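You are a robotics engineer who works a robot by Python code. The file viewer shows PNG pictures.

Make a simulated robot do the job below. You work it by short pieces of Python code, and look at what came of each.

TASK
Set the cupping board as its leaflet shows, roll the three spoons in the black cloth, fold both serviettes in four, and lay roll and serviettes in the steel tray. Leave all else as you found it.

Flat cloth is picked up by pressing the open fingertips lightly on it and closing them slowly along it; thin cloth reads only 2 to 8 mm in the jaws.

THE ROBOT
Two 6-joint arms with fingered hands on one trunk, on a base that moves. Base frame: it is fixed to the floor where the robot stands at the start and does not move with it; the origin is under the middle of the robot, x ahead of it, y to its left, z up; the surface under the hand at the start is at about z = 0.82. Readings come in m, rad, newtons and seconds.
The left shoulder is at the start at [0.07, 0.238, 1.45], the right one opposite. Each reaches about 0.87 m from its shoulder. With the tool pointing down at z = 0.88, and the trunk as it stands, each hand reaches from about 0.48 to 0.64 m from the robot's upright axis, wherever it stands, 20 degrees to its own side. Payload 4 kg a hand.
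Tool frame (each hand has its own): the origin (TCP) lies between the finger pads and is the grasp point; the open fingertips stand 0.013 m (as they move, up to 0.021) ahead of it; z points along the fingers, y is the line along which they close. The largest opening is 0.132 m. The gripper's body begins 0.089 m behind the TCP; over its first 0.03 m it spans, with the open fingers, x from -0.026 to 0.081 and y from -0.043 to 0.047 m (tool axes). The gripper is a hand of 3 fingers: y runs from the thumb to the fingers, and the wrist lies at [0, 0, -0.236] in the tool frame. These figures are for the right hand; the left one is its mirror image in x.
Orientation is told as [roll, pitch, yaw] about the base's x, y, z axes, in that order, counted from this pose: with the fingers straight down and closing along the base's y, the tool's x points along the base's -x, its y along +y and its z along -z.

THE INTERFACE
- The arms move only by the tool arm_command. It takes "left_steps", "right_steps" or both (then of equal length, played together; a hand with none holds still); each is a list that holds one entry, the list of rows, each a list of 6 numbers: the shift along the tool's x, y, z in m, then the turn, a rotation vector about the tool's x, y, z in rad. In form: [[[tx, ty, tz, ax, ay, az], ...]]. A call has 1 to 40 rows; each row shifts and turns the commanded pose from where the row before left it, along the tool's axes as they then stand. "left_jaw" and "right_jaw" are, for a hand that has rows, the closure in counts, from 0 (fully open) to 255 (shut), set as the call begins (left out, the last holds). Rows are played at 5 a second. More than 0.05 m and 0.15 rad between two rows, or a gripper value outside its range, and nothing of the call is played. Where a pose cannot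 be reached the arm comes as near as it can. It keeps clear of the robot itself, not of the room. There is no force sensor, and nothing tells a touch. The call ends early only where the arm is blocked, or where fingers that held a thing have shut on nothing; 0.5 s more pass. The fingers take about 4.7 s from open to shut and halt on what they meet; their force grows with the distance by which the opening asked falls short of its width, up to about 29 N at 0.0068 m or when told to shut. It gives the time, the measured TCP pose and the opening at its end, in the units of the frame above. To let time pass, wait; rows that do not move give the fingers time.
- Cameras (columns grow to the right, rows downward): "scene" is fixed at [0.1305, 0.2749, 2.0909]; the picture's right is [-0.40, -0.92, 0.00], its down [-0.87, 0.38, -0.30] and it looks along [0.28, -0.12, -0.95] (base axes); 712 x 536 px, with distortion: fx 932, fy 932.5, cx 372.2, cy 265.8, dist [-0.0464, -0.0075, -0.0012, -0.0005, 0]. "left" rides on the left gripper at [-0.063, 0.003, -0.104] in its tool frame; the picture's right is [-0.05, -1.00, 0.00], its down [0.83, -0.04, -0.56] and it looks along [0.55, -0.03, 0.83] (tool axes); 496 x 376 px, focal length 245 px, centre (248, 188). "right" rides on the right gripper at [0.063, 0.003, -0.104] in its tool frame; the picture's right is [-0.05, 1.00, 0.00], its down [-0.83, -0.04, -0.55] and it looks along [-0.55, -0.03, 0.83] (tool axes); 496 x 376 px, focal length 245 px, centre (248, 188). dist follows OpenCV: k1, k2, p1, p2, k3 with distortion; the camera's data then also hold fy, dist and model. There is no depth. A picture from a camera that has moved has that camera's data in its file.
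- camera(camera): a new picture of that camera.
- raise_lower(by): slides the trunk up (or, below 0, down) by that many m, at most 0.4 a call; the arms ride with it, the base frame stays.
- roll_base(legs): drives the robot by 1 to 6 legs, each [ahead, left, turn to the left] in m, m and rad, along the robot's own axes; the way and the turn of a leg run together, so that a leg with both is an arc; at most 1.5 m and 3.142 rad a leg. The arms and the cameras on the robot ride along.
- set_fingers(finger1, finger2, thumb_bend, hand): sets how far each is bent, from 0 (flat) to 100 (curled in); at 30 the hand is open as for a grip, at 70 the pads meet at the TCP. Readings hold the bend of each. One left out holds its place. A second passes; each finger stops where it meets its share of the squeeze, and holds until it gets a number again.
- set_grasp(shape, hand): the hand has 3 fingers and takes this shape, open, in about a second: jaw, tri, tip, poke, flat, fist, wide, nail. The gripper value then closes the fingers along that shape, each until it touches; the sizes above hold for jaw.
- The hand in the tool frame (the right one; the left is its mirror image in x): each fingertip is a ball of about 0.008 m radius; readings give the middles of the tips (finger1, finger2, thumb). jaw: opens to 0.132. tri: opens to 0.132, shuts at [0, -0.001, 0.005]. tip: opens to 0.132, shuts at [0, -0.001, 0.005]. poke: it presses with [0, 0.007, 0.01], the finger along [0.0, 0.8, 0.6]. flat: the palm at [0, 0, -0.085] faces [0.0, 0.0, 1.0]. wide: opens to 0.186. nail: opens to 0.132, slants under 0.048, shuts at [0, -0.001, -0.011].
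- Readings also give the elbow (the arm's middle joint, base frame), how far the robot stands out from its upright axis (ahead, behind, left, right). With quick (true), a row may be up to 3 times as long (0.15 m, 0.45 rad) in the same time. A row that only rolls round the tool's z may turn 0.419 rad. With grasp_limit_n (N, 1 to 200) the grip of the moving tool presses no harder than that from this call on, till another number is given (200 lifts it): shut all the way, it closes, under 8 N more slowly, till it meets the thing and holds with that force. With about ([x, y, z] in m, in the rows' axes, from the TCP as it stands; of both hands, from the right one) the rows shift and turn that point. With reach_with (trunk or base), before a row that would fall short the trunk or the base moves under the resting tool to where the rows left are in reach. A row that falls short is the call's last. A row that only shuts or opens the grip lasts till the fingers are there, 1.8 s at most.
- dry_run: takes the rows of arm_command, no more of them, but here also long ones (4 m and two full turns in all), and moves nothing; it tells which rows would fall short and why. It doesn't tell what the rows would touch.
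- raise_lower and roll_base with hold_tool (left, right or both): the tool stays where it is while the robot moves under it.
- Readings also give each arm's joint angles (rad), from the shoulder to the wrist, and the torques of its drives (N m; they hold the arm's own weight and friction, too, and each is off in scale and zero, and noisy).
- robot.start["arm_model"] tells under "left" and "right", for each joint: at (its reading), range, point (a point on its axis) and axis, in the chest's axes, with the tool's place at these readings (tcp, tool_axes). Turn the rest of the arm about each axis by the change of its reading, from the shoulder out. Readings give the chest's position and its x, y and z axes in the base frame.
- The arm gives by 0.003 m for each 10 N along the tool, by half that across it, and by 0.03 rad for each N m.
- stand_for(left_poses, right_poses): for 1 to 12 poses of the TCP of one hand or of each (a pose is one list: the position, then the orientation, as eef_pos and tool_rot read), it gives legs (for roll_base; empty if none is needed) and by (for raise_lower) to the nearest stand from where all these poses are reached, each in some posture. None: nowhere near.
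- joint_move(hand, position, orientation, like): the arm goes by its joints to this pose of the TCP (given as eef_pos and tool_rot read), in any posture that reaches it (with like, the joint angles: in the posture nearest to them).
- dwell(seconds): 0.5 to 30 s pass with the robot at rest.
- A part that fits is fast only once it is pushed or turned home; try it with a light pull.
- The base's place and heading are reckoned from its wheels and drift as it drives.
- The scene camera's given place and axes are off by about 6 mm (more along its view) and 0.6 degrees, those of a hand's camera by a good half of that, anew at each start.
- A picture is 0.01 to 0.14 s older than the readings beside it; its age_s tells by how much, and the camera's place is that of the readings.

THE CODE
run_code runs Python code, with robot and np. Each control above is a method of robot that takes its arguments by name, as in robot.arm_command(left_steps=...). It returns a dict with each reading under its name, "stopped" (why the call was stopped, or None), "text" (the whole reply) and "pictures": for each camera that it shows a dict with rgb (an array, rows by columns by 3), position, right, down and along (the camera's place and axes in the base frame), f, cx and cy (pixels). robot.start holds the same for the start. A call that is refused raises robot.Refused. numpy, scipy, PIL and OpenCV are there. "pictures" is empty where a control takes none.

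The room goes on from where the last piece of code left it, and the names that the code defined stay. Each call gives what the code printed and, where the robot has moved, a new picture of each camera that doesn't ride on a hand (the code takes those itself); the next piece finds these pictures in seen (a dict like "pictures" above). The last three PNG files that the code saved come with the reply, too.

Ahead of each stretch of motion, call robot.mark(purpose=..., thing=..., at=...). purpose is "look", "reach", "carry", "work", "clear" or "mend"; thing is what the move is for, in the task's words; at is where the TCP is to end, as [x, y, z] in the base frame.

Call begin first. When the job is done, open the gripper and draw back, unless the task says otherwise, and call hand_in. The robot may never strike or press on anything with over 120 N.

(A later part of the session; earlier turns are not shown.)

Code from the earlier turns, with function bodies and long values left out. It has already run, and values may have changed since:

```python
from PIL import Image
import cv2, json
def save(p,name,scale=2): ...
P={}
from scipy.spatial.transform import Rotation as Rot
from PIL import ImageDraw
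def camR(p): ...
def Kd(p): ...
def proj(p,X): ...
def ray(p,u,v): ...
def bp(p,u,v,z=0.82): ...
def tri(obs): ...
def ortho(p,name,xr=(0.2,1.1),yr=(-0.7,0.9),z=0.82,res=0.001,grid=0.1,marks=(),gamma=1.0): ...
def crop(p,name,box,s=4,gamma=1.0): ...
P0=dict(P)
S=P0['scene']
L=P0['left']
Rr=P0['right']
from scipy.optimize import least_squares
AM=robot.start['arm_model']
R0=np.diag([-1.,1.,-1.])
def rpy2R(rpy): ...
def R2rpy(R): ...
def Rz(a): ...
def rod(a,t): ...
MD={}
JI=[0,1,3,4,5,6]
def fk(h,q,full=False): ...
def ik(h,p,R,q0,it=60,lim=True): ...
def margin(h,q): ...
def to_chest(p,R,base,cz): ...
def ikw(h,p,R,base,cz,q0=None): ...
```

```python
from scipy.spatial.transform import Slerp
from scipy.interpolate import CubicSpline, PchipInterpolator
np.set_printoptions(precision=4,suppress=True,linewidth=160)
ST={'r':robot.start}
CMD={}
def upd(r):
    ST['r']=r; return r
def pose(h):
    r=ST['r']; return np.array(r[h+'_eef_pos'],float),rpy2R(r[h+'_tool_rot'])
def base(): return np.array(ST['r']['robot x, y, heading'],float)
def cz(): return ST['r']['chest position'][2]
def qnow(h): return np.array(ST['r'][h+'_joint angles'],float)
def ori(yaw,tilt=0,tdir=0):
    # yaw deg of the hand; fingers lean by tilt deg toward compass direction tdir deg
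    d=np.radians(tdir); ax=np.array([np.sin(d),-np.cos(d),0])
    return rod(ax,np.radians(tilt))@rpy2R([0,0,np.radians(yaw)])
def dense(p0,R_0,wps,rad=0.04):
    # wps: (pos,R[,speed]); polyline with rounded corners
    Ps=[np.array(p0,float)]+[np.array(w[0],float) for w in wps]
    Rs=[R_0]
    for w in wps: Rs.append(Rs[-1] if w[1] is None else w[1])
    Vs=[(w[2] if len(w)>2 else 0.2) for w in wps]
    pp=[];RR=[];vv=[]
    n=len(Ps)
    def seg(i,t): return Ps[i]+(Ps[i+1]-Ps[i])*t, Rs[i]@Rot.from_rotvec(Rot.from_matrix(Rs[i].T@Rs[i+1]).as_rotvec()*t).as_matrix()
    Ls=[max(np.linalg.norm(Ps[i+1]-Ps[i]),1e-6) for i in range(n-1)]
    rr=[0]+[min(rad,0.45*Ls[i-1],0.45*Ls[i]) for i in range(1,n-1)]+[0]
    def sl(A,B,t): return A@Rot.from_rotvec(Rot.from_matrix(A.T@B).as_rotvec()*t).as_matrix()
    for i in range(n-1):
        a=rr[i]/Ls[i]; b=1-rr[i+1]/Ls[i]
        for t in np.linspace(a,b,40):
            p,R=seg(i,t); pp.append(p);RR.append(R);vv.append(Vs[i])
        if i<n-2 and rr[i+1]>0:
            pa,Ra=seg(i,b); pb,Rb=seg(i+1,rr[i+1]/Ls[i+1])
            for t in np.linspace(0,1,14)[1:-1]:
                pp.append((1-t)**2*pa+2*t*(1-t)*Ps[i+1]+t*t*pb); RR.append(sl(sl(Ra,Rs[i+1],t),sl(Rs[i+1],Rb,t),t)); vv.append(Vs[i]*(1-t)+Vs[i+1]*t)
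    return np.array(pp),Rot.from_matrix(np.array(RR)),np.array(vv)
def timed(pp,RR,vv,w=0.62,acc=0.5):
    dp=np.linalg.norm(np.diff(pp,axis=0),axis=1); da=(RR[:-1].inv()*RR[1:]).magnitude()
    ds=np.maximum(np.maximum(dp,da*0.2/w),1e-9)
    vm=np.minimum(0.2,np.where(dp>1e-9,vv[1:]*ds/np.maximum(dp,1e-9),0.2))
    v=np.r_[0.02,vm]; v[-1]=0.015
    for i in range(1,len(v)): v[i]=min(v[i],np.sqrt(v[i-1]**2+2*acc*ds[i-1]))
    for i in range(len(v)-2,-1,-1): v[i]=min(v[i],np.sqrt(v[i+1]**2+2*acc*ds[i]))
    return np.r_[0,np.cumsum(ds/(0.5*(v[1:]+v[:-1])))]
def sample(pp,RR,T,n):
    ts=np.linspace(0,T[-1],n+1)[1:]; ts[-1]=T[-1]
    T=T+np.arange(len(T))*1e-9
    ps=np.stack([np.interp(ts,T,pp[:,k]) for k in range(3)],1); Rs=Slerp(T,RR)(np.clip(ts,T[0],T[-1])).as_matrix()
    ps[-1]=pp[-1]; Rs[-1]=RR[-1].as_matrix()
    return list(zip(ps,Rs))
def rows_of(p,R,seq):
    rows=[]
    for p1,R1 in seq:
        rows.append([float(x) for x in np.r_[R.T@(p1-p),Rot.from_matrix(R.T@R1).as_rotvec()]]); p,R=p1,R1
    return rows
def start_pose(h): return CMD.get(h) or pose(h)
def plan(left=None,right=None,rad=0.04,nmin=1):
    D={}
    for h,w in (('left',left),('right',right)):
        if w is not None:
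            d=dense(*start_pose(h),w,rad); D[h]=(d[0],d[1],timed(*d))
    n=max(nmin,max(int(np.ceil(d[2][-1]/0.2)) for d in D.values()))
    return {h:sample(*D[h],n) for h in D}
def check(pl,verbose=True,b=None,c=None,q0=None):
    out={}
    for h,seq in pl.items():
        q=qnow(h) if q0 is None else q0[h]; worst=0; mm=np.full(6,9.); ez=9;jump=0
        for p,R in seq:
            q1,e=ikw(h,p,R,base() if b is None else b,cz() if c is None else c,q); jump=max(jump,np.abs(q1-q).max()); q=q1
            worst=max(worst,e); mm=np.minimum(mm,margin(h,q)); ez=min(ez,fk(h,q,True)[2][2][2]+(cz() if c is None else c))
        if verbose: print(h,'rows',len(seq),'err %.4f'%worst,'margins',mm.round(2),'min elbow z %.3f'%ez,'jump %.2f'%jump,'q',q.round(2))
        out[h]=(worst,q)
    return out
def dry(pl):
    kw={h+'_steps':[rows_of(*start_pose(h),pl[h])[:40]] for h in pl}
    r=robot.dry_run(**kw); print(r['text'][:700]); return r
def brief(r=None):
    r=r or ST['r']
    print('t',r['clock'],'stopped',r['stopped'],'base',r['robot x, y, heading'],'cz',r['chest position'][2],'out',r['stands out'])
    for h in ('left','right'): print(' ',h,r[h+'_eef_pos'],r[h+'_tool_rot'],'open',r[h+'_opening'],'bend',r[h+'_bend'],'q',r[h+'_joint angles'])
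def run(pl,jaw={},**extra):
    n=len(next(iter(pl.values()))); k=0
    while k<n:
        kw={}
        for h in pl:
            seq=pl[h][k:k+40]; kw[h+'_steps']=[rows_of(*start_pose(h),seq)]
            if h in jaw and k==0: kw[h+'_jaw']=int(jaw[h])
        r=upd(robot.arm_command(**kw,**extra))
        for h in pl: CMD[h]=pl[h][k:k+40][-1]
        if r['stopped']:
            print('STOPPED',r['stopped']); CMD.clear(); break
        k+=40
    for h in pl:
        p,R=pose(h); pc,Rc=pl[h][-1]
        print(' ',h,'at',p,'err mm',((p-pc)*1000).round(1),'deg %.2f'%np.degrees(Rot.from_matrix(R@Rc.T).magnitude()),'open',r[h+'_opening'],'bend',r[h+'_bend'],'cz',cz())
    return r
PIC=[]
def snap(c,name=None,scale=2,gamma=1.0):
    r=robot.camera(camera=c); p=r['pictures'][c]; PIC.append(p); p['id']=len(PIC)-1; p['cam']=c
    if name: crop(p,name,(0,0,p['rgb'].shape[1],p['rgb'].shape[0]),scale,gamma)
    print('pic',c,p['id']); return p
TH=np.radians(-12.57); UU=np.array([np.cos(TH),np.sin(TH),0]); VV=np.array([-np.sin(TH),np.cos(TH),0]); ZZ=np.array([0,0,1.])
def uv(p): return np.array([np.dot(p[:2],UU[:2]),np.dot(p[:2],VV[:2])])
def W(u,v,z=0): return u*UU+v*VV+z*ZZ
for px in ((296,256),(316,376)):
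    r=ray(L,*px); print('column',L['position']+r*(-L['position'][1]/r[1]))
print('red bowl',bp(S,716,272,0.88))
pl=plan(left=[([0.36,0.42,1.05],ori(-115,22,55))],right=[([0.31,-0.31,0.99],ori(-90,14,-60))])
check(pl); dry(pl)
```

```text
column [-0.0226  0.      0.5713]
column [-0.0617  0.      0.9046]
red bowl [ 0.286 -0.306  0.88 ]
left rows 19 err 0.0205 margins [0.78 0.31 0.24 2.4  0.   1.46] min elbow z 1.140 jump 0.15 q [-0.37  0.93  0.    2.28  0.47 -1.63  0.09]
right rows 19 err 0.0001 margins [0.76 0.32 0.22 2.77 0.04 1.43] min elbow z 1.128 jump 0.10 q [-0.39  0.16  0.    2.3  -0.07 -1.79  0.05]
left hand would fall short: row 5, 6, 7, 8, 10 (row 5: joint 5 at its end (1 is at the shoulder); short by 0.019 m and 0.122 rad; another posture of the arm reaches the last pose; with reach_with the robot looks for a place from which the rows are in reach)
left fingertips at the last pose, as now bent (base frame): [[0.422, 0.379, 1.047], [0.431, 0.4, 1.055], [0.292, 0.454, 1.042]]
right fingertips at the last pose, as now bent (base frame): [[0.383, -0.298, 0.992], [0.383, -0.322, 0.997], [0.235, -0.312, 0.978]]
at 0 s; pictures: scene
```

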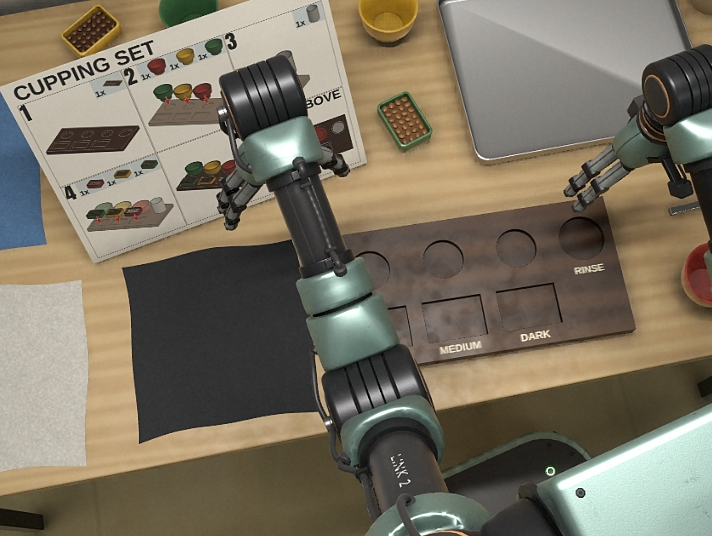

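```python
pl=plan(left=[([0.50,0.27,1.025],ori(-40,14,20)),([0.36,0.42,1.03],ori(-115,24,50))],right=[([0.31,-0.31,0.99],ori(-90,14,-60))],rad=0.08)
o=check(pl); r=dry(pl)
if 'short' not in r['text']:
    robot.mark(purpose='reach',thing='red bowl',at=[0.31,-0.31,0.99])
    run(pl); brief()
    a=snap('left','l.png'); b=snap('right','r.png')
```

```text
left rows 19 err 0.0000 margins [0.73 0.31 0.25 2.5  0.08 1.45] min elbow z 1.137 jump 0.13 q [-0.42  0.87  0.    2.26  0.36 -1.55  0.07]
right rows 19 err 0.0001 margins [0.76 0.32 0.22 2.77 0.04 1.43] min elbow z 1.128 jump 0.10 q [-0.39  0.16  0.    2.3  -0.07 -1.79  0.05]
every row is in reach
left fingertips at the last pose, as now bent (base frame): [[0.421, 0.379, 1.029], [0.43, 0.399, 1.039], [0.293, 0.454, 1.019]]
right fingertips at the last pose, as now bent (base frame): [[0.383, -0.298, 0.992], [0.383, -0.322, 0.997], [0.235, -0.312, 0.978]]
  left at [0.3587 0.42   1.0309] err mm [-1.3  0.   0.9] deg 0.13 open 0.132 bend [30.0, 30.0, 30.0] cz 1.4493
  right at [ 0.3093 -0.3093  0.9904] err mm [-0.7  0.7  0.4] deg 0.29 open 0.132 bend [30.0, 30.0, 30.0] cz 1.4493
t 5.0 stopped None base [-0.0021, -0.0003, -0.003] cz 1.4493 out [0.44, 0.24, 0.57, 0.35]
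  left [0.3587, 0.42, 1.0309] [0.113, 0.403, -1.983] open 0.132 bend [30.0, 30.0, 30.0] q [-0.433, 0.883, 0.0, 2.274, 0.365, -1.55, 0.082]
  right [0.3093, -0.3093, 0.9904] [0.124, -0.208, -1.588] open 0.132 bend [30.0, 30.0, 30.0] q [-0.405, 0.182, 0.0, 2.309, -0.051, -1.792, 0.072]
pic left 0
pic right 1
at 5 s; pictures: scene, l.png, r.png
```

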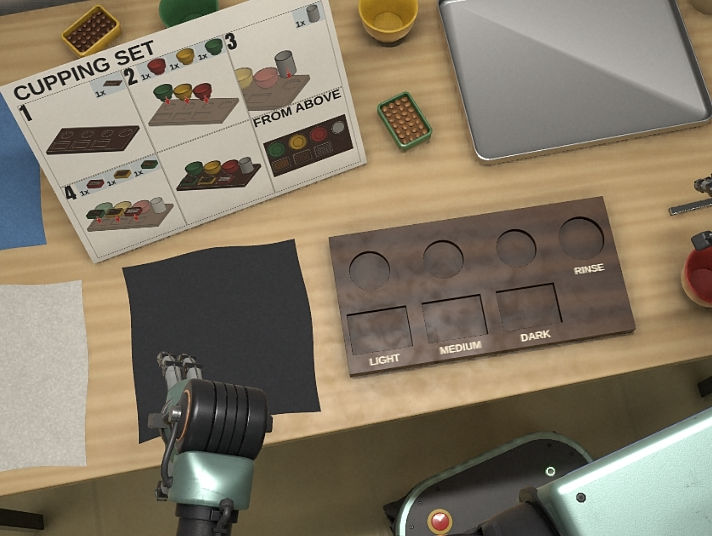

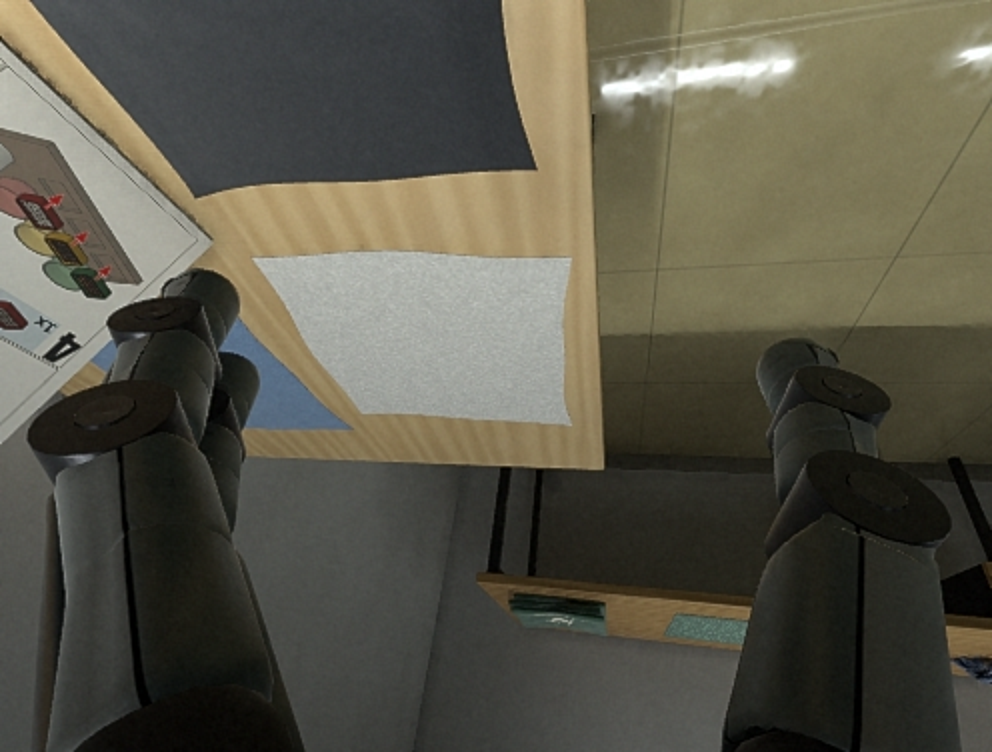

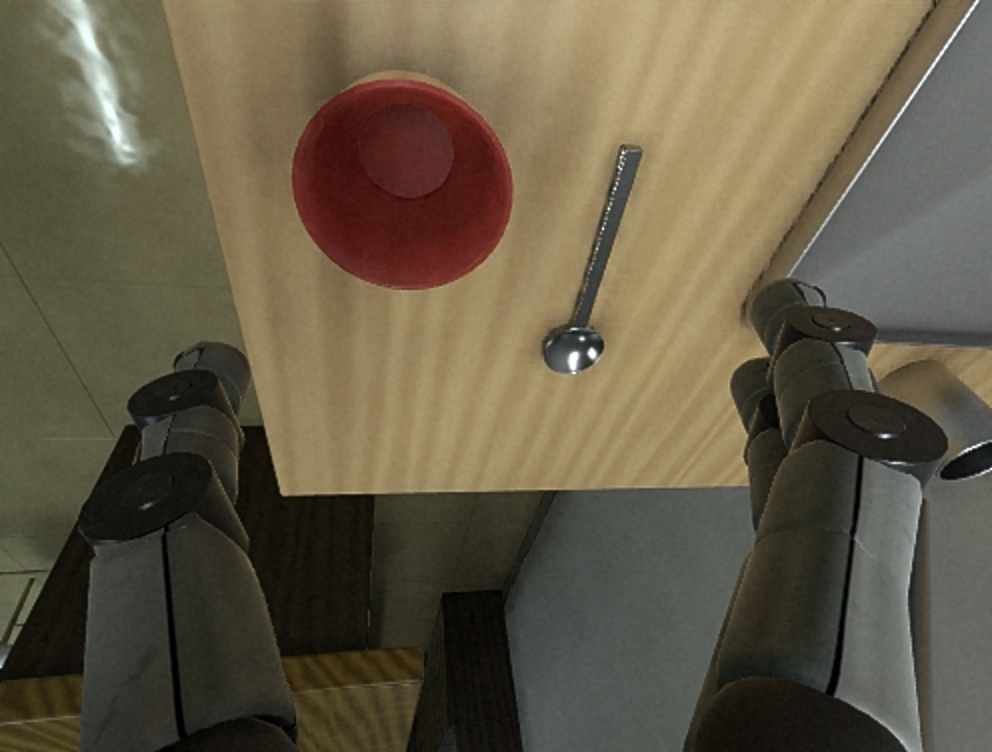

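```python
S1=snap('scene')
crop(S1,'c1.png',(160,0,380,220),6)
ortho(PIC[1],'o1.png',xr=(0.0,1.0),yr=(-1.0,-0.1))
ortho(PIC[0],'o2.png',xr=(0.2,1.3),yr=(0.2,1.2))
print(uv(bp(PIC[1],141,247)),uv(bp(PIC[0],302,234)))
```

```text
pic scene 2
[ 0.2539 -0.5657] [0.2382 1.0406]
at 5 s; pictures: c1.png, o1.png, o2.png
```

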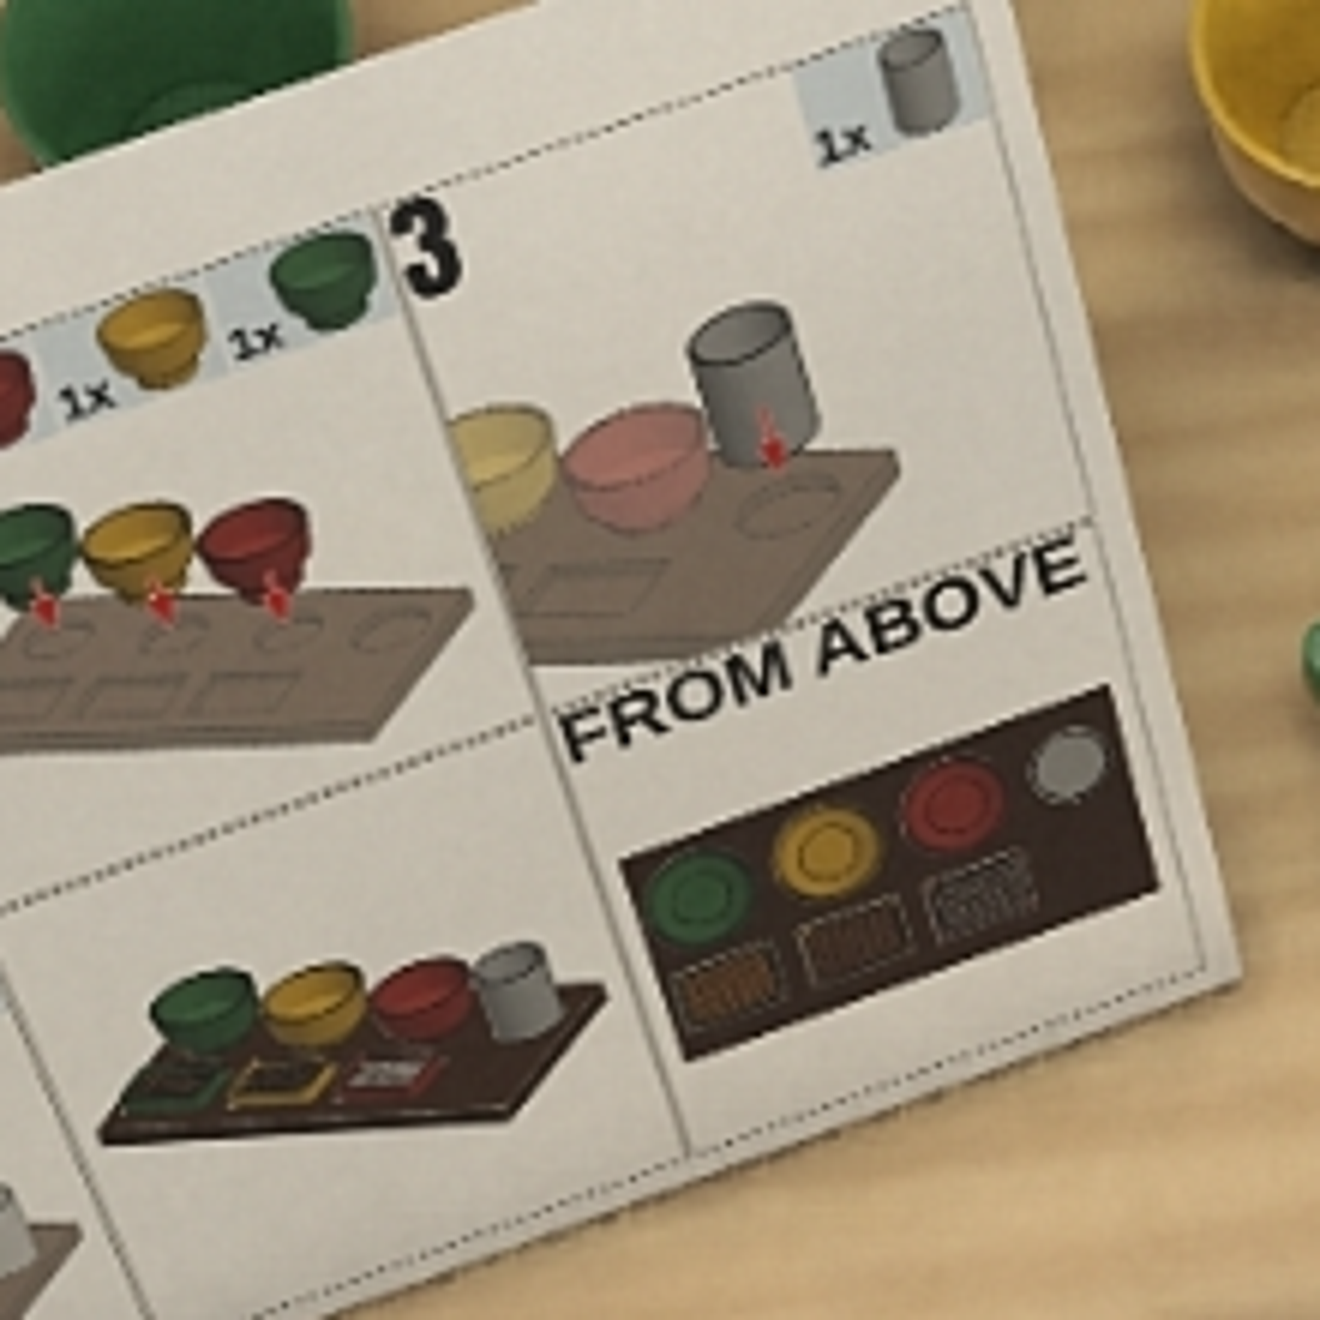

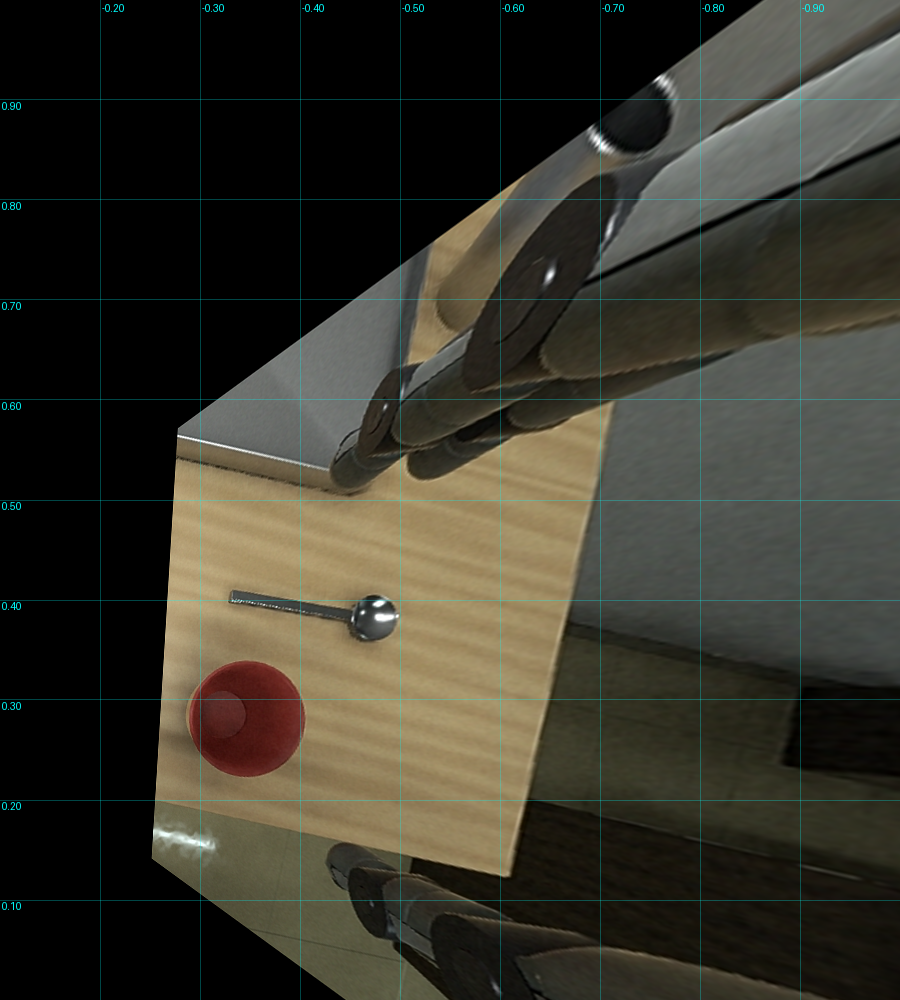

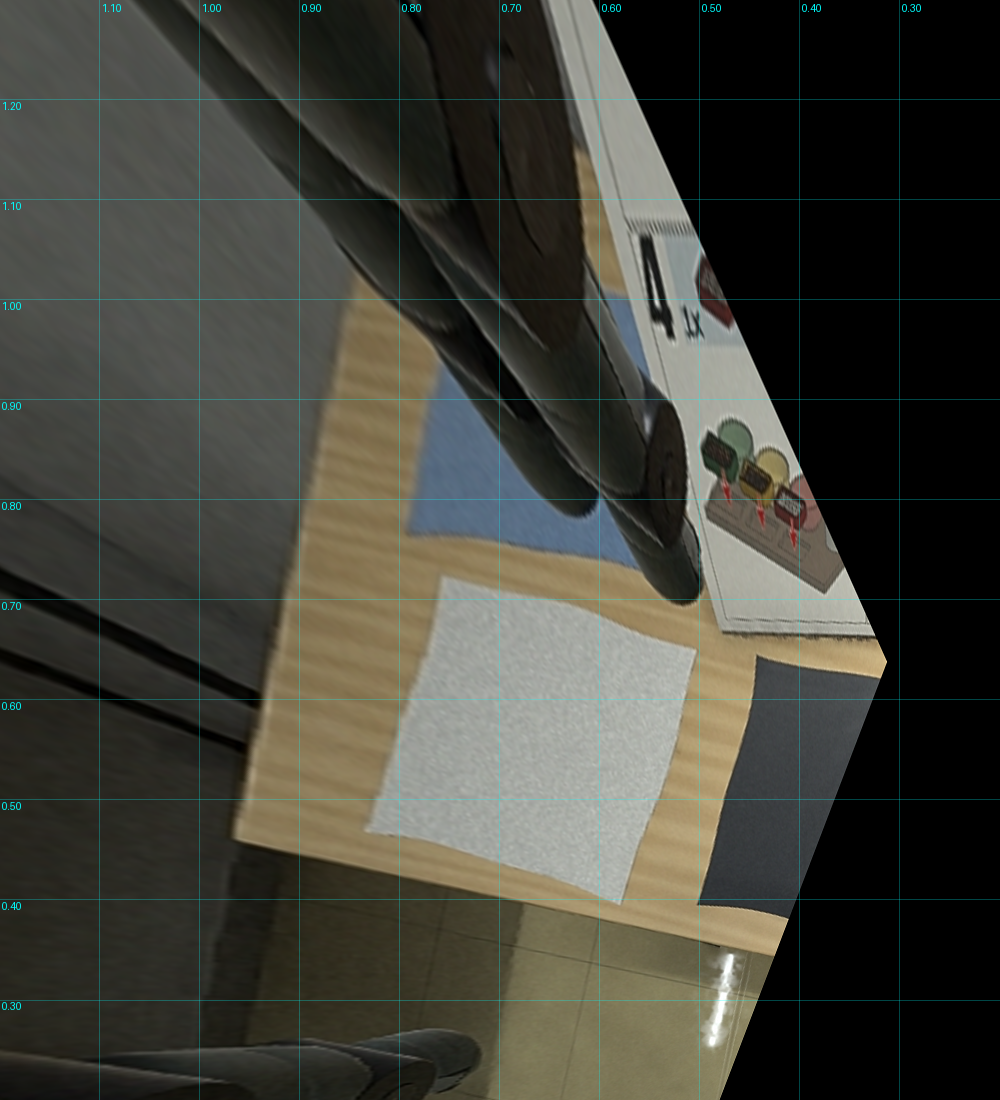

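```python
def orthoT(p,name,ur,vr,z=0.82,res=0.0005,grid=0.05,gamma=1.0,marks=(),lines=(),ret=False):
    us=np.arange(ur[1],ur[0],-res); vs=np.arange(vr[1],vr[0],-res)
    Vv,Uu=np.meshgrid(vs,us)
    X=Uu.ravel()[:,None]*UU+Vv.ravel()[:,None]*VV+z*ZZ
    q=np.nan_to_num(proj(p,X),nan=-100)
    img=cv2.remap(p['rgb'].astype(np.uint8),q[:,0].reshape(Uu.shape).astype(np.float32),q[:,1].reshape(Uu.shape).astype(np.float32),cv2.INTER_CUBIC)
    if ret: return img
    if gamma!=1: img=(255*(img/255.)**gamma).astype(np.uint8)
    im=Image.fromarray(img); d=ImageDraw.Draw(im,'RGBA')
    if grid:
        for x in np.arange(np.ceil(ur[0]/grid)*grid,ur[1],grid):
            v=(ur[1]-x)/res; d.line([(0,v),(im.width,v)],fill=(0,255,255,60)); d.text((2,v),'%.2f'%x,fill=(0,255,255,255))
        for y in np.arange(np.ceil(vr[0]/grid)*grid,vr[1],grid):
            u=(vr[1]-y)/res; d.line([(u,0),(u,im.height)],fill=(0,255,255,60)); d.text((u+2,2),'%.2f'%y,fill=(0,255,255,255))
    for m in marks:
        u=(vr[1]-m[1])/res; v=(ur[1]-m[0])/res; d.ellipse([u-3,v-3,u+3,v+3],outline=(255,0,255,255))
    for ln in lines:
        d.line([((vr[1]-m[1])/res,(ur[1]-m[0])/res) for m in ln],fill=(255,0,255,200))
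    if name: im.save(name)
    return im
for i,p in enumerate((S1,P0['left'],P0['right'])):
    orthoT(p,'o%d.png'%i,(0.25,0.55),(-0.17,0.33),z=0.835,res=0.0004,gamma=0.6)
```

```text
at 5 s; pictures: o0.png, o1.png, o2.png
```

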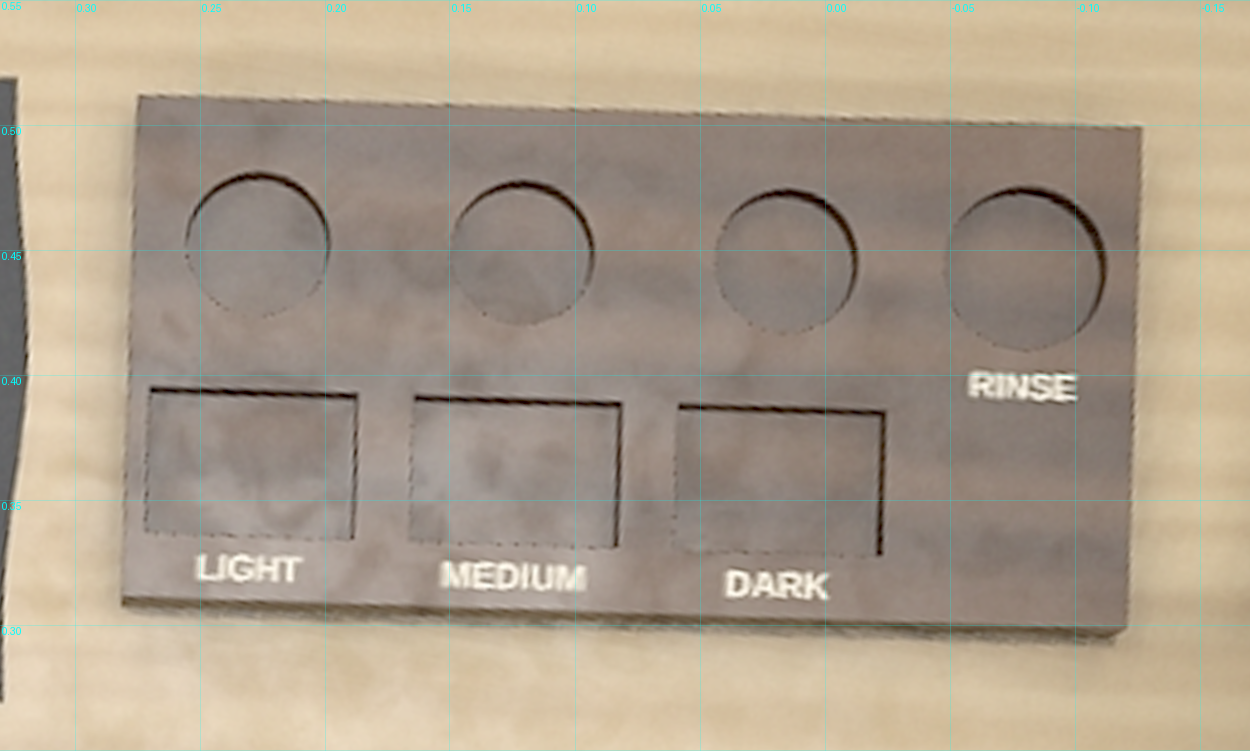

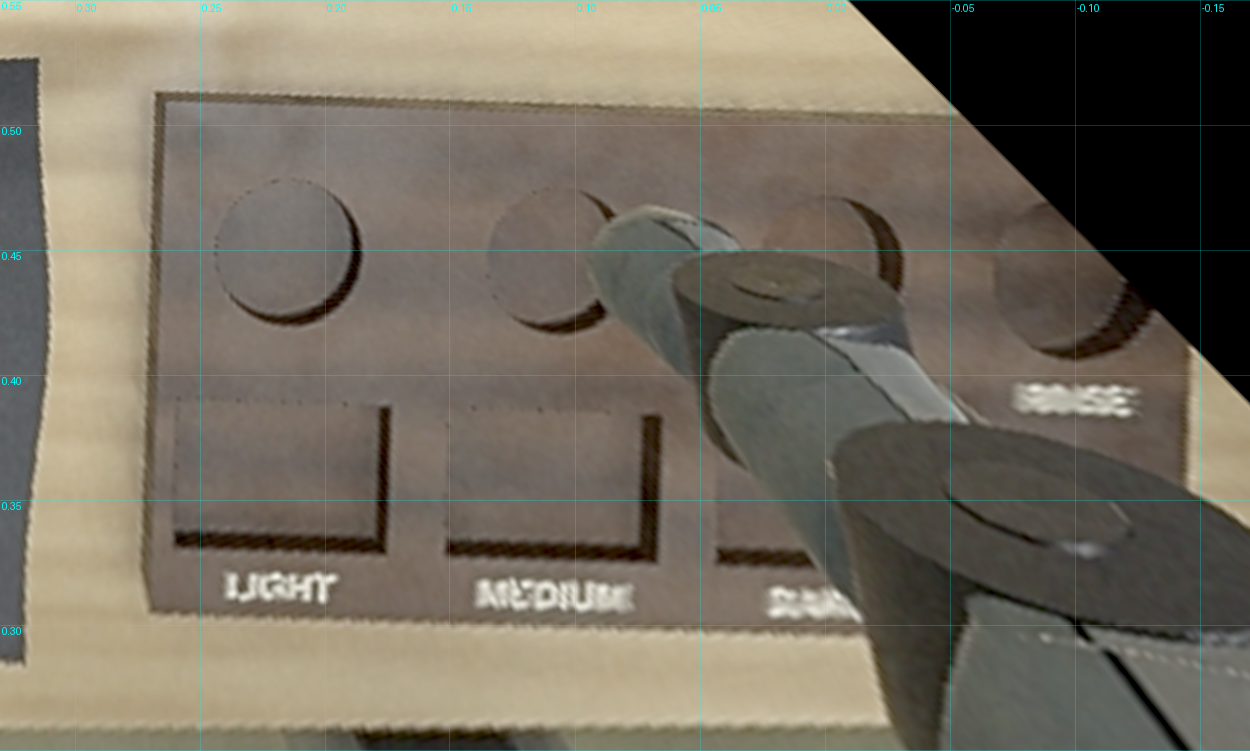

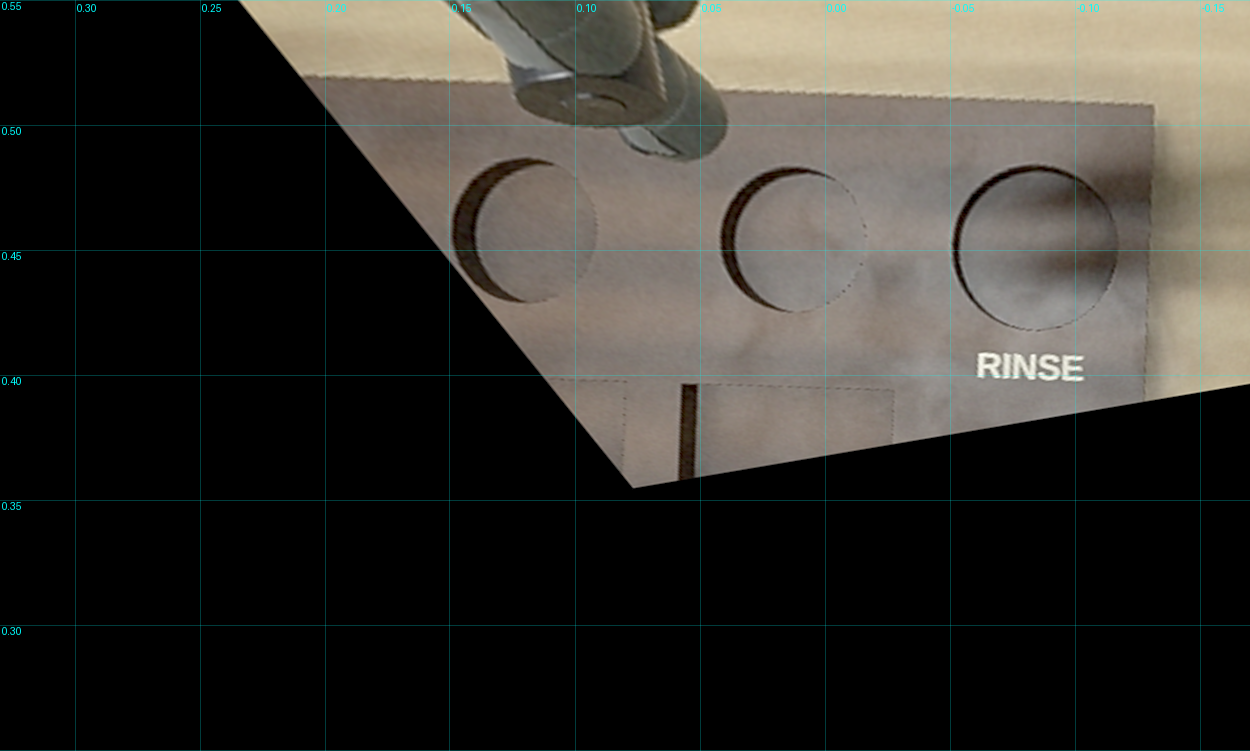

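```python
for k,p in P0.items(): p['cam']=k; PIC.append(p); p['id']=len(PIC)-1
print([(p['id'],p['cam']) for p in PIC])
def tiles(items,name,half=12,s=10,gamma=0.8,cols=6):
    n=len(items); sz=2*half*s; rows=(n+cols-1)//cols
    out=Image.new('RGB',(min(n,cols)*(sz+4),rows*(sz+4)))
    for k,(p,u,v,*lab) in enumerate(items):
        M=np.array([[1/s,0,u-half],[0,1/s,v-half]],float)
        t=cv2.warpAffine(p['rgb'].astype(np.uint8),M,(sz,sz),flags=cv2.INTER_CUBIC|cv2.WARP_INVERSE_MAP)
        im=Image.fromarray((255*(t/255.)**gamma).astype(np.uint8)); d=ImageDraw.Draw(im)
        c=sz//2
        for a,b in ((-14,-4),(4,14)): d.line([(c+a,c),(c+b,c)],fill=(255,0,255)); d.line([(c,c+a),(c,c+b)],fill=(255,0,255))
        d.text((2,2),'%s p%d %.1f %.1f'%(lab[0] if lab else '',p['id'],u,v),fill=(0,255,0))
        out.paste(im,((k%cols)*(sz+4),(k//cols)*(sz+4)))
    out.save(name)
L0,R0p=P0['left'],P0['right']
it=[(S1,122,268,'kFL'),(S1,294,239.5,'kFR'),(S1,320.5,411,'kNR'),(P0['scene'],139,443,'kNL'),(S1,82,280,'wFR'),(S1,86,466,'wNR'),
(L0,25.5,4,'kFL'),(L0,252.5,75.5,'kFR'),(L0,209.5,225,'kNR'),(L0,8,190.5,'wNR'),(PIC[0],97,99,'kFL'),(PIC[0],268.5,85,'kNL'),
(PIC[0],126,128,'wFR'),(PIC[0],286,128.5,'wNR'),(PIC[0],106,119.5,'lBL'),(S1,95.5,263,'lBL'),(S1,366.5,163.5,'lBR'),(L0,390,15,'lBR'),
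(S1,670,211,'sp1'),(R0p,144,77,'sp1'),(PIC[1],315.5,73,'sp1'),(PIC[0],177,215,'bNL'),(S1,46,244,'bNR')]
tiles(it,'t.png')
```

```text
[(0, 'left'), (1, 'right'), (2, 'scene'), (3, 'scene'), (4, 'left'), (5, 'right')]
at 5 s; pictures: t.png
```

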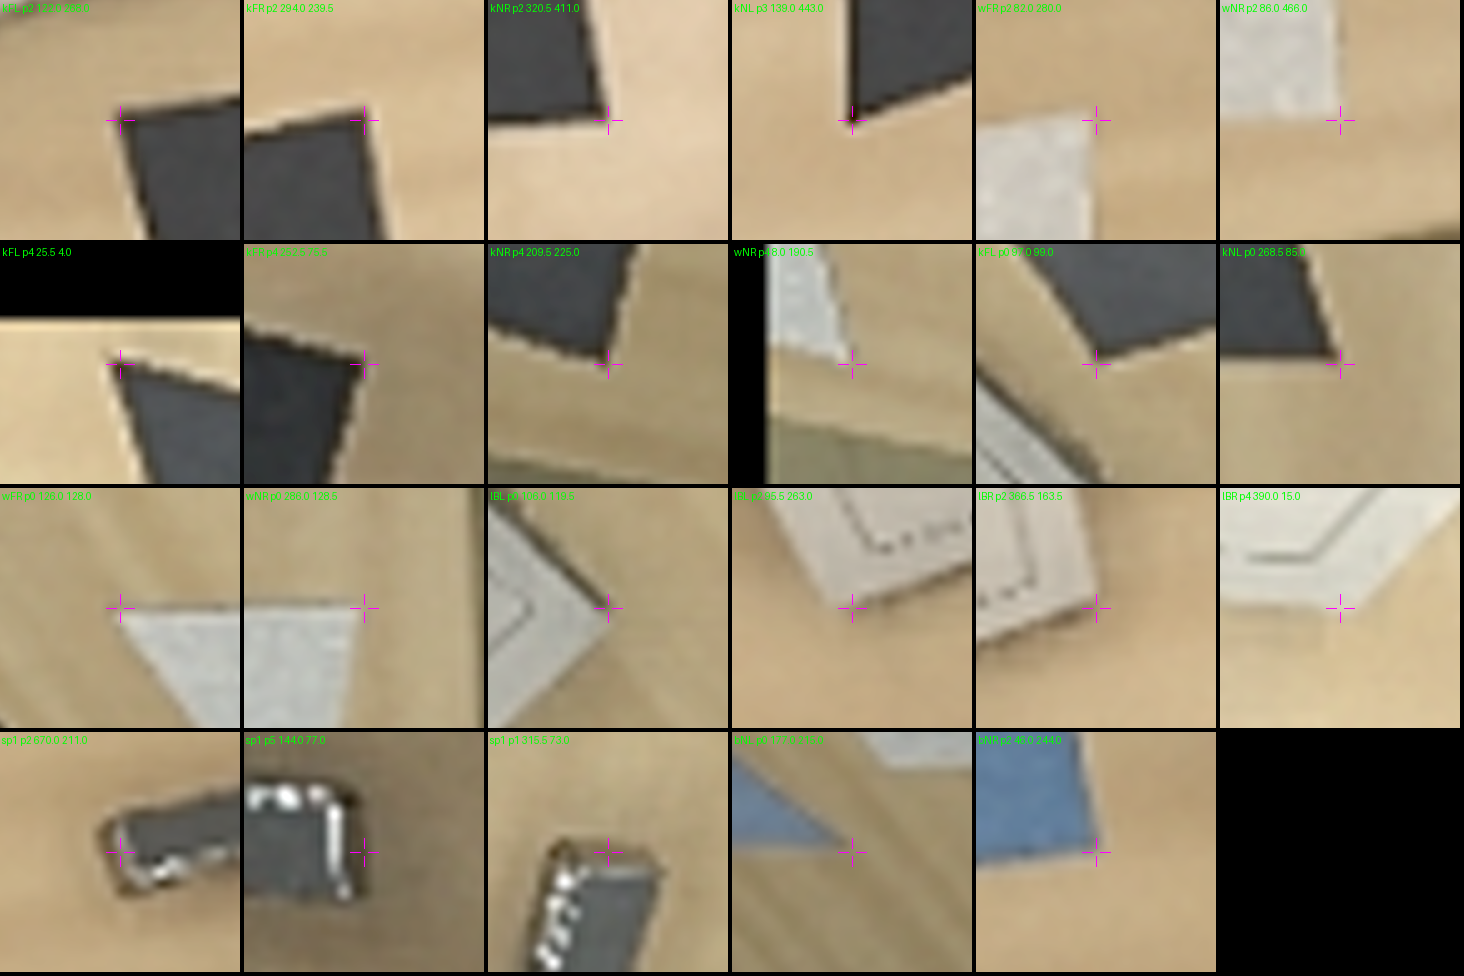

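```python
for p in PIC: p.setdefault('ep',0)
EP={'n':0}
OBS=[]  # (pic id,name,u,v,sigma)
def ob(p,name,u,v,s=0.5): OBS.append((p['id'],name,float(u),float(v),s))
def obo(p,name,col,row,ur=(0.25,0.55),vr=(-0.17,0.33),z=0.835,res=0.0004,s=0.5):
    q=proj(p,W(ur[1]-row*res,vr[1]-col*res,z))[0]; ob(p,name,q[0],q[1],s)
for n,c,r_ in [('C1',258,245),('C2',522,253),('C3',786.5,261.5),('C4',1026,269),('BFL',139,95),('BFR',1142.5,127.5),('BNL',122,597),('BNR',1126,629),
 ('R1FL',149.5,386),('R1FR',358,393),('R1NR',354,540),('R1NL',145,533),('R2FL',414,394.5),('R2FR',622,401),('R2NR',618,548),('R2NL',409,541),('R3FL',678,403),('R3FR',886,409),('R3NR',882,556)]: obo(S1,n,c,r_,s=0.4)
for n,c,r_ in [('C1',289,252.5),('R1FR',391,405),('R1NR',386,554),('R1NL',174,547),('R2FR',662,414),('R2NR',657,563),('R2NL',446,556),('R3NL',717,564),('BFL',166,100),('BNL',150,612)]: obo(L0,n,c,r_)
for n,c,r_ in [('C2',524.5,230.5),('C3',794,240),('C4',1035,248),('BFR',1155,105.5),('R3FL',681,383.5),('R3FR',894,390),('R2FR',627,381)]: obo(R0p,n,c,r_)
for p,u,v,n in [(S1,121.5,267.1,'kFL'),(S1,294,238.3,'kFR'),(S1,320.6,411.2,'kNR'),(P0['scene'],138.7,443.6,'kNL'),(S1,81.6,279.1,'wFR'),(S1,86,465.7,'wNR'),
(L0,24.4,3.4,'kFL'),(L0,252.6,75.1,'kFR'),(L0,209.5,225,'kNR'),(L0,7.9,190.3,'wNR'),(PIC[0],97.2,98.9,'kFL'),(PIC[0],268.3,84.6,'kNL'),
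(PIC[0],125.6,128.1,'wFR'),(PIC[0],285.6,128.2,'wNR'),(S1,669.7,211,'sp1'),(R0p,141.8,76.6,'sp1'),(PIC[1],315.8,74.3,'sp1'),(PIC[0],98.2,119.5,'lI'),(S1,97.7,257.3,'lI'),(S1,360.3,161,'lJ'),(L0,387.4,10,'lJ')]: ob(p,n,u,v)
CAL={c:np.zeros(6) for c in ('scene','left','right')}; EPO={0:np.zeros(3)}; EPB={0:base()}
def cor(p,cal=None,epo=None):
    cal=cal or CAL; epo=epo or EPO
    x=cal[p['cam']]; C=camR(p); U,_,V=np.linalg.svd(C); C=U@V
    pos=np.array(p['position'])+C.T@x[:3]; C=Rot.from_rotvec(x[3:]).as_matrix()@C
    if p['cam']!='scene':
        e=epo[p['ep']]; b=np.r_[EPB[p['ep']][:2],0]; Rb=Rz(e[2]); pos=Rb@(pos-b)+b+np.r_[e[:2],0]; C=C@Rb.T
    q=dict(p); q.update(position=pos,right=C[0],down=C[1],along=C[2]); return q
def board_local(n,g):
    sp,ca,cb,c4,ra,rb,rw,rh,bw,bh=g
    if n[0]=='C': i=int(n[1]); return np.array([ca,cb-(i-1)*sp if i<4 else c4])
    if n[0]=='R': i=int(n[1]); o=np.array([ra,cb-(i-1)*sp]); return o if len(n)==2 else o+np.array([rh/2*(1 if n[2]=='F' else -1),rw/2*(1 if n[3]=='L' else -1)])
    if n[0]=='B': return np.array([bh/2*(1 if n[1]=='F' else -1),bw/2*(1 if n[2]=='L' else -1)])
BP={'x':np.array([0.41,0.07,-0.033,0.842,0.823,0.105,0.04,0.15,-0.155,-0.045,0,0.083,0.058,0.4,0.2])}
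def bpt(n,x=None):
    x=BP['x'] if x is None else x
    l=board_local(n,x[5:]); c,s=np.cos(x[2]),np.sin(x[2])
    return W(x[0]+c*l[0]-s*l[1],x[1]+s*l[0]+c*l[1],x[3])
LM={}; EXTRA=[]
def BA(verbose=True):
    names=sorted({o[1] for o in OBS if o[1][0] not in 'CRB'})
    for n in names:
        if n not in LM:
            o=[o for o in OBS if o[1]==n][0]; LM[n]=bp(cor(PIC[o[0]]),o[2],o[3],0.823)
    eps=[e for e in EPO if e!=0]
    x0=np.r_[CAL['scene'],CAL['left'],CAL['right'],BP['x'],np.ravel([LM[n] for n in names]),np.ravel([EPO[e] for e in eps])]
    def un(x):
        cal={'scene':x[:6],'left':x[6:12],'right':x[12:18]}; b=x[18:33]
        lm={n:x[33+3*i:36+3*i] for i,n in enumerate(names)}; k=33+3*len(names)
        epo={0:np.zeros(3)}; epo.update({e:x[k+3*i:k+3*i+3] for i,e in enumerate(eps)})
        return cal,b,lm,epo
    ids=sorted({o[0] for o in OBS})
    def res(x,parts=False):
        cal,b,lm,epo=un(x); r=[];pr=[]
        for i in ids:
            oo=[o for o in OBS if o[0]==i]; q=cor(PIC[i],cal,epo)
            X=np.array([bpt(o[1],b) if o[1][0] in 'CRB' else lm[o[1]] for o in oo])
            e=proj(q,X)-np.array([o[2:4] for o in oo]); pr+= [(i,o[1],ee.round(1)) for o,ee in zip(oo,e)]
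            r.append((e/np.array([o[4] for o in oo])[:,None]).ravel())
        if parts: return pr
        r.append(cal['scene']/np.array([.005,.005,.009,.008,.008,.008]))
        for h in ('left','right'): r.append(cal[h]/np.array([.0022,.0022,.0035,.004,.004,.004]))
        r.append([(lm[n][2]-b[4]-0.001)/0.0007 for n in names if n[0] in 'kwbt'])
        r.append([b[10]/0.001])
        for e in eps: r.append(epo[e]/np.array([.03,.03,.05]))
        for f in EXTRA: r.append(f(cal,b,lm,epo))
        return np.nan_to_num(np.concatenate(r),nan=50)
    s=least_squares(res,x0,x_scale=1e-3,loss='soft_l1',f_scale=2)
    cal,b,lm,epo=un(s.x); CAL.update(cal);BP['x']=b;LM.update(lm);EPO.update(epo)
    sd=np.sqrt(np.diag(np.linalg.pinv(s.jac.T@s.jac)))
    if verbose:
        print('rms',np.sqrt(np.mean(s.fun**2)).round(2))
        for i,c in enumerate(('scene','left','right')): print(c,(CAL[c]*1000).round(1),'sd',(sd[6*i:6*i+6]*1000).round(1))
        print('board',b,'sd',sd[18:23]); print({e:EPO[e].round(4) for e in eps})
        print('big',[p for p in res(s.x,True) if np.abs(p[2]).max()>1.0])
BA()
for n in ('C1','C2','C3','C4','R1','R2','R3'): print(n,bpt(n),uv(bpt(n)))
print(LM)
```

```text
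rms 0.39
scene [ 0.9 -2.3  1.1 -2.2 -3.4  1. ] sd [3.9 4.  1.6 3.  2.8 1.8]
left [-1.1 -1.9 -1.8 -1.6  4.7  0.4] sd [1.  1.8 1.6 2.6 2.4 2.1]
right [ 1.3 -2.  -5.2 -1.9 -1.2  3. ] sd [1.2 1.6 2.1 3.7 2.8 2.9]
board [ 0.4075  0.0718 -0.0311  0.8428  0.8224  0.1052  0.042   0.1504 -0.1552 -0.0449 -0.      0.083   0.0584  0.4     0.1998] sd [0.0009 0.0006 0.002  0.0027 0.0028]
{}
big []
C1 [0.4913 0.1167 0.8428] [0.4541 0.2208]
C2 [0.4652 0.0148 0.8428] [0.4509 0.1157]
C3 [ 0.4392 -0.0871  0.8428] [0.4476 0.0106]
C4 [ 0.4156 -0.1793  0.8428] [ 0.4446 -0.0846]
R1 [0.4071 0.1383 0.8428] [0.3673 0.2235]
R2 [0.381  0.0364 0.8428] [0.364  0.1184]
R3 [ 0.355  -0.0655  0.8428] [0.3607 0.0133]
{'kFL': array([0.641 , 0.4375, 0.824 ]), 'kFR': array([0.584 , 0.1947, 0.8234]), 'kNL': array([0.3954, 0.4975, 0.8233]), 'kNR': array([0.3389, 0.2552, 0.8232]), 'lI': array([0.6652, 0.4628, 0.8331]), 'lJ': array([0.6537, 0.0606, 0.8332]), 'sp1': array([ 0.4044, -0.3239,  0.8258]), 'wFR': array([0.6471, 0.4962, 0.8233]), 'wNR': array([0.3955, 0.573 , 0.8232])}
at 5 s; pictures: none, as the robot has not moved
```

```python
from scipy.ndimage import map_coordinates, gaussian_filter
def circ(c,r,n=72,a0=0,a1=2*np.pi):
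    a=np.linspace(a0,a1,n,endpoint=False); return np.array(c)+r*np.stack([np.cos(a),np.sin(a),0*a],1)
def overlay(p,curves,name,box=None,s=3,gamma=1.0,cols=((0,255,0),(255,0,255),(0,255,255),(255,255,0)),raw=False):
    q=p if raw else cor(p); H,Wd=p['rgb'].shape[:2]; box=box or (0,0,Wd,H)
    M=np.array([[1/s,0,box[0]],[0,1/s,box[1]]],float)
    t=cv2.warpAffine(p['rgb'].astype(np.uint8),M,(int((box[2]-box[0])*s),int((box[3]-box[1])*s)),flags=cv2.INTER_CUBIC|cv2.WARP_INVERSE_MAP)
    im=Image.fromarray((255*(t/255.)**gamma).astype(np.uint8)); d=ImageDraw.Draw(im)
    for k,c in enumerate(curves):
        c=np.atleast_2d(np.array(c,float)); px=proj(q,c) if c.shape[1]==3 else c
        for u,v in px:
            if np.isfinite(u): x,y=(u-box[0])*s,(v-box[1])*s; d.ellipse([x-1.2,y-1.2,x+1.2,y+1.2],fill=cols[k%len(cols)])
    if name: im.save(name)
    return im
def edges(p,X,rng=4,thr=6,closed=True,px=None):
    px=proj(cor(p),X) if px is None else px; img=gaussian_filter(p['rgb'].astype(float),(0.6,0.6,0)); H,Wd=img.shape[:2]
    t=np.gradient(px,axis=0); n=np.stack([t[:,1],-t[:,0]],1); n/=np.linalg.norm(n,axis=1)[:,None]
    ss=np.arange(-rng,rng+.01,0.2); out=[]
    for a,b in zip(px,n):
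        if not np.isfinite(a).all() or not np.isfinite(b).all() or not(rng<a[0]<Wd-1-rng and rng<a[1]<H-1-rng): continue
        pts=a+ss[:,None]*b
        pr=np.stack([map_coordinates(img[...,c],[pts[:,1],pts[:,0]],order=3,prefilter=False) for c in range(3)],1)
        g=np.linalg.norm(np.gradient(pr,0.2,axis=0),axis=1); k=g.argmax()
        if g[k]>thr and 0<k<len(ss)-1: out.append(pts[k])
    return np.array(out)
def rays(p,px):
    q=cor(p); K,d=Kd(q); n=cv2.undistortPoints(np.array(px,float).reshape(-1,1,2),K,d).reshape(-1,2)
    r=np.c_[n,np.ones(len(n))]@camR(q); return np.array(q['position']),r/np.linalg.norm(r,axis=1)[:,None]
def bps(p,px,z):
    o,r=rays(p,px); return o+r*((z-o[2])/r[:,2])[:,None]
def fitcirc(data,x0,fix_r=None,fix_z=None):
    # data: list of (pic, pixel pts); x=(cx,cy,z,r)
    def res(x):
        r=[(np.linalg.norm(bps(p,px,x[2])[:,:2]-x[:2],axis=1)-x[3])/0.0005 for p,px in data]
        if fix_r: r.append([(x[3]-fix_r)/1e-5])
        if fix_z: r.append([(x[2]-fix_z)/1e-5])
        return np.concatenate(r)
    s=least_squares(res,x0,loss='cauchy',x_scale=1e-3); print('fit',s.x,'inl',(np.abs(s.fun)<2).mean().round(2)); return s.x
def bpc(p,u,v,z): return bps(p,[[u,v]],z)[0]
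pts=np.array([[146.5,89],[256,92],[203,144.5],[200,39.5]])
x=fitcirc([(PIC[1],pts)],[0.28,-0.315,0.88,0.045],fix_z=0.88)
e1=edges(PIC[1],circ(x[:3],x[3]),3)
overlay(PIC[1],[e1],'a.png',(130,20,280,160),6)
overlay(S1,[circ(x[:3],x[3])],'b.png',(662,225,712,320),9)
```

```text
fit [ 0.2877 -0.3146  0.88    0.0448] inl 1.0
at 5 s; pictures: a.png, b.png
```

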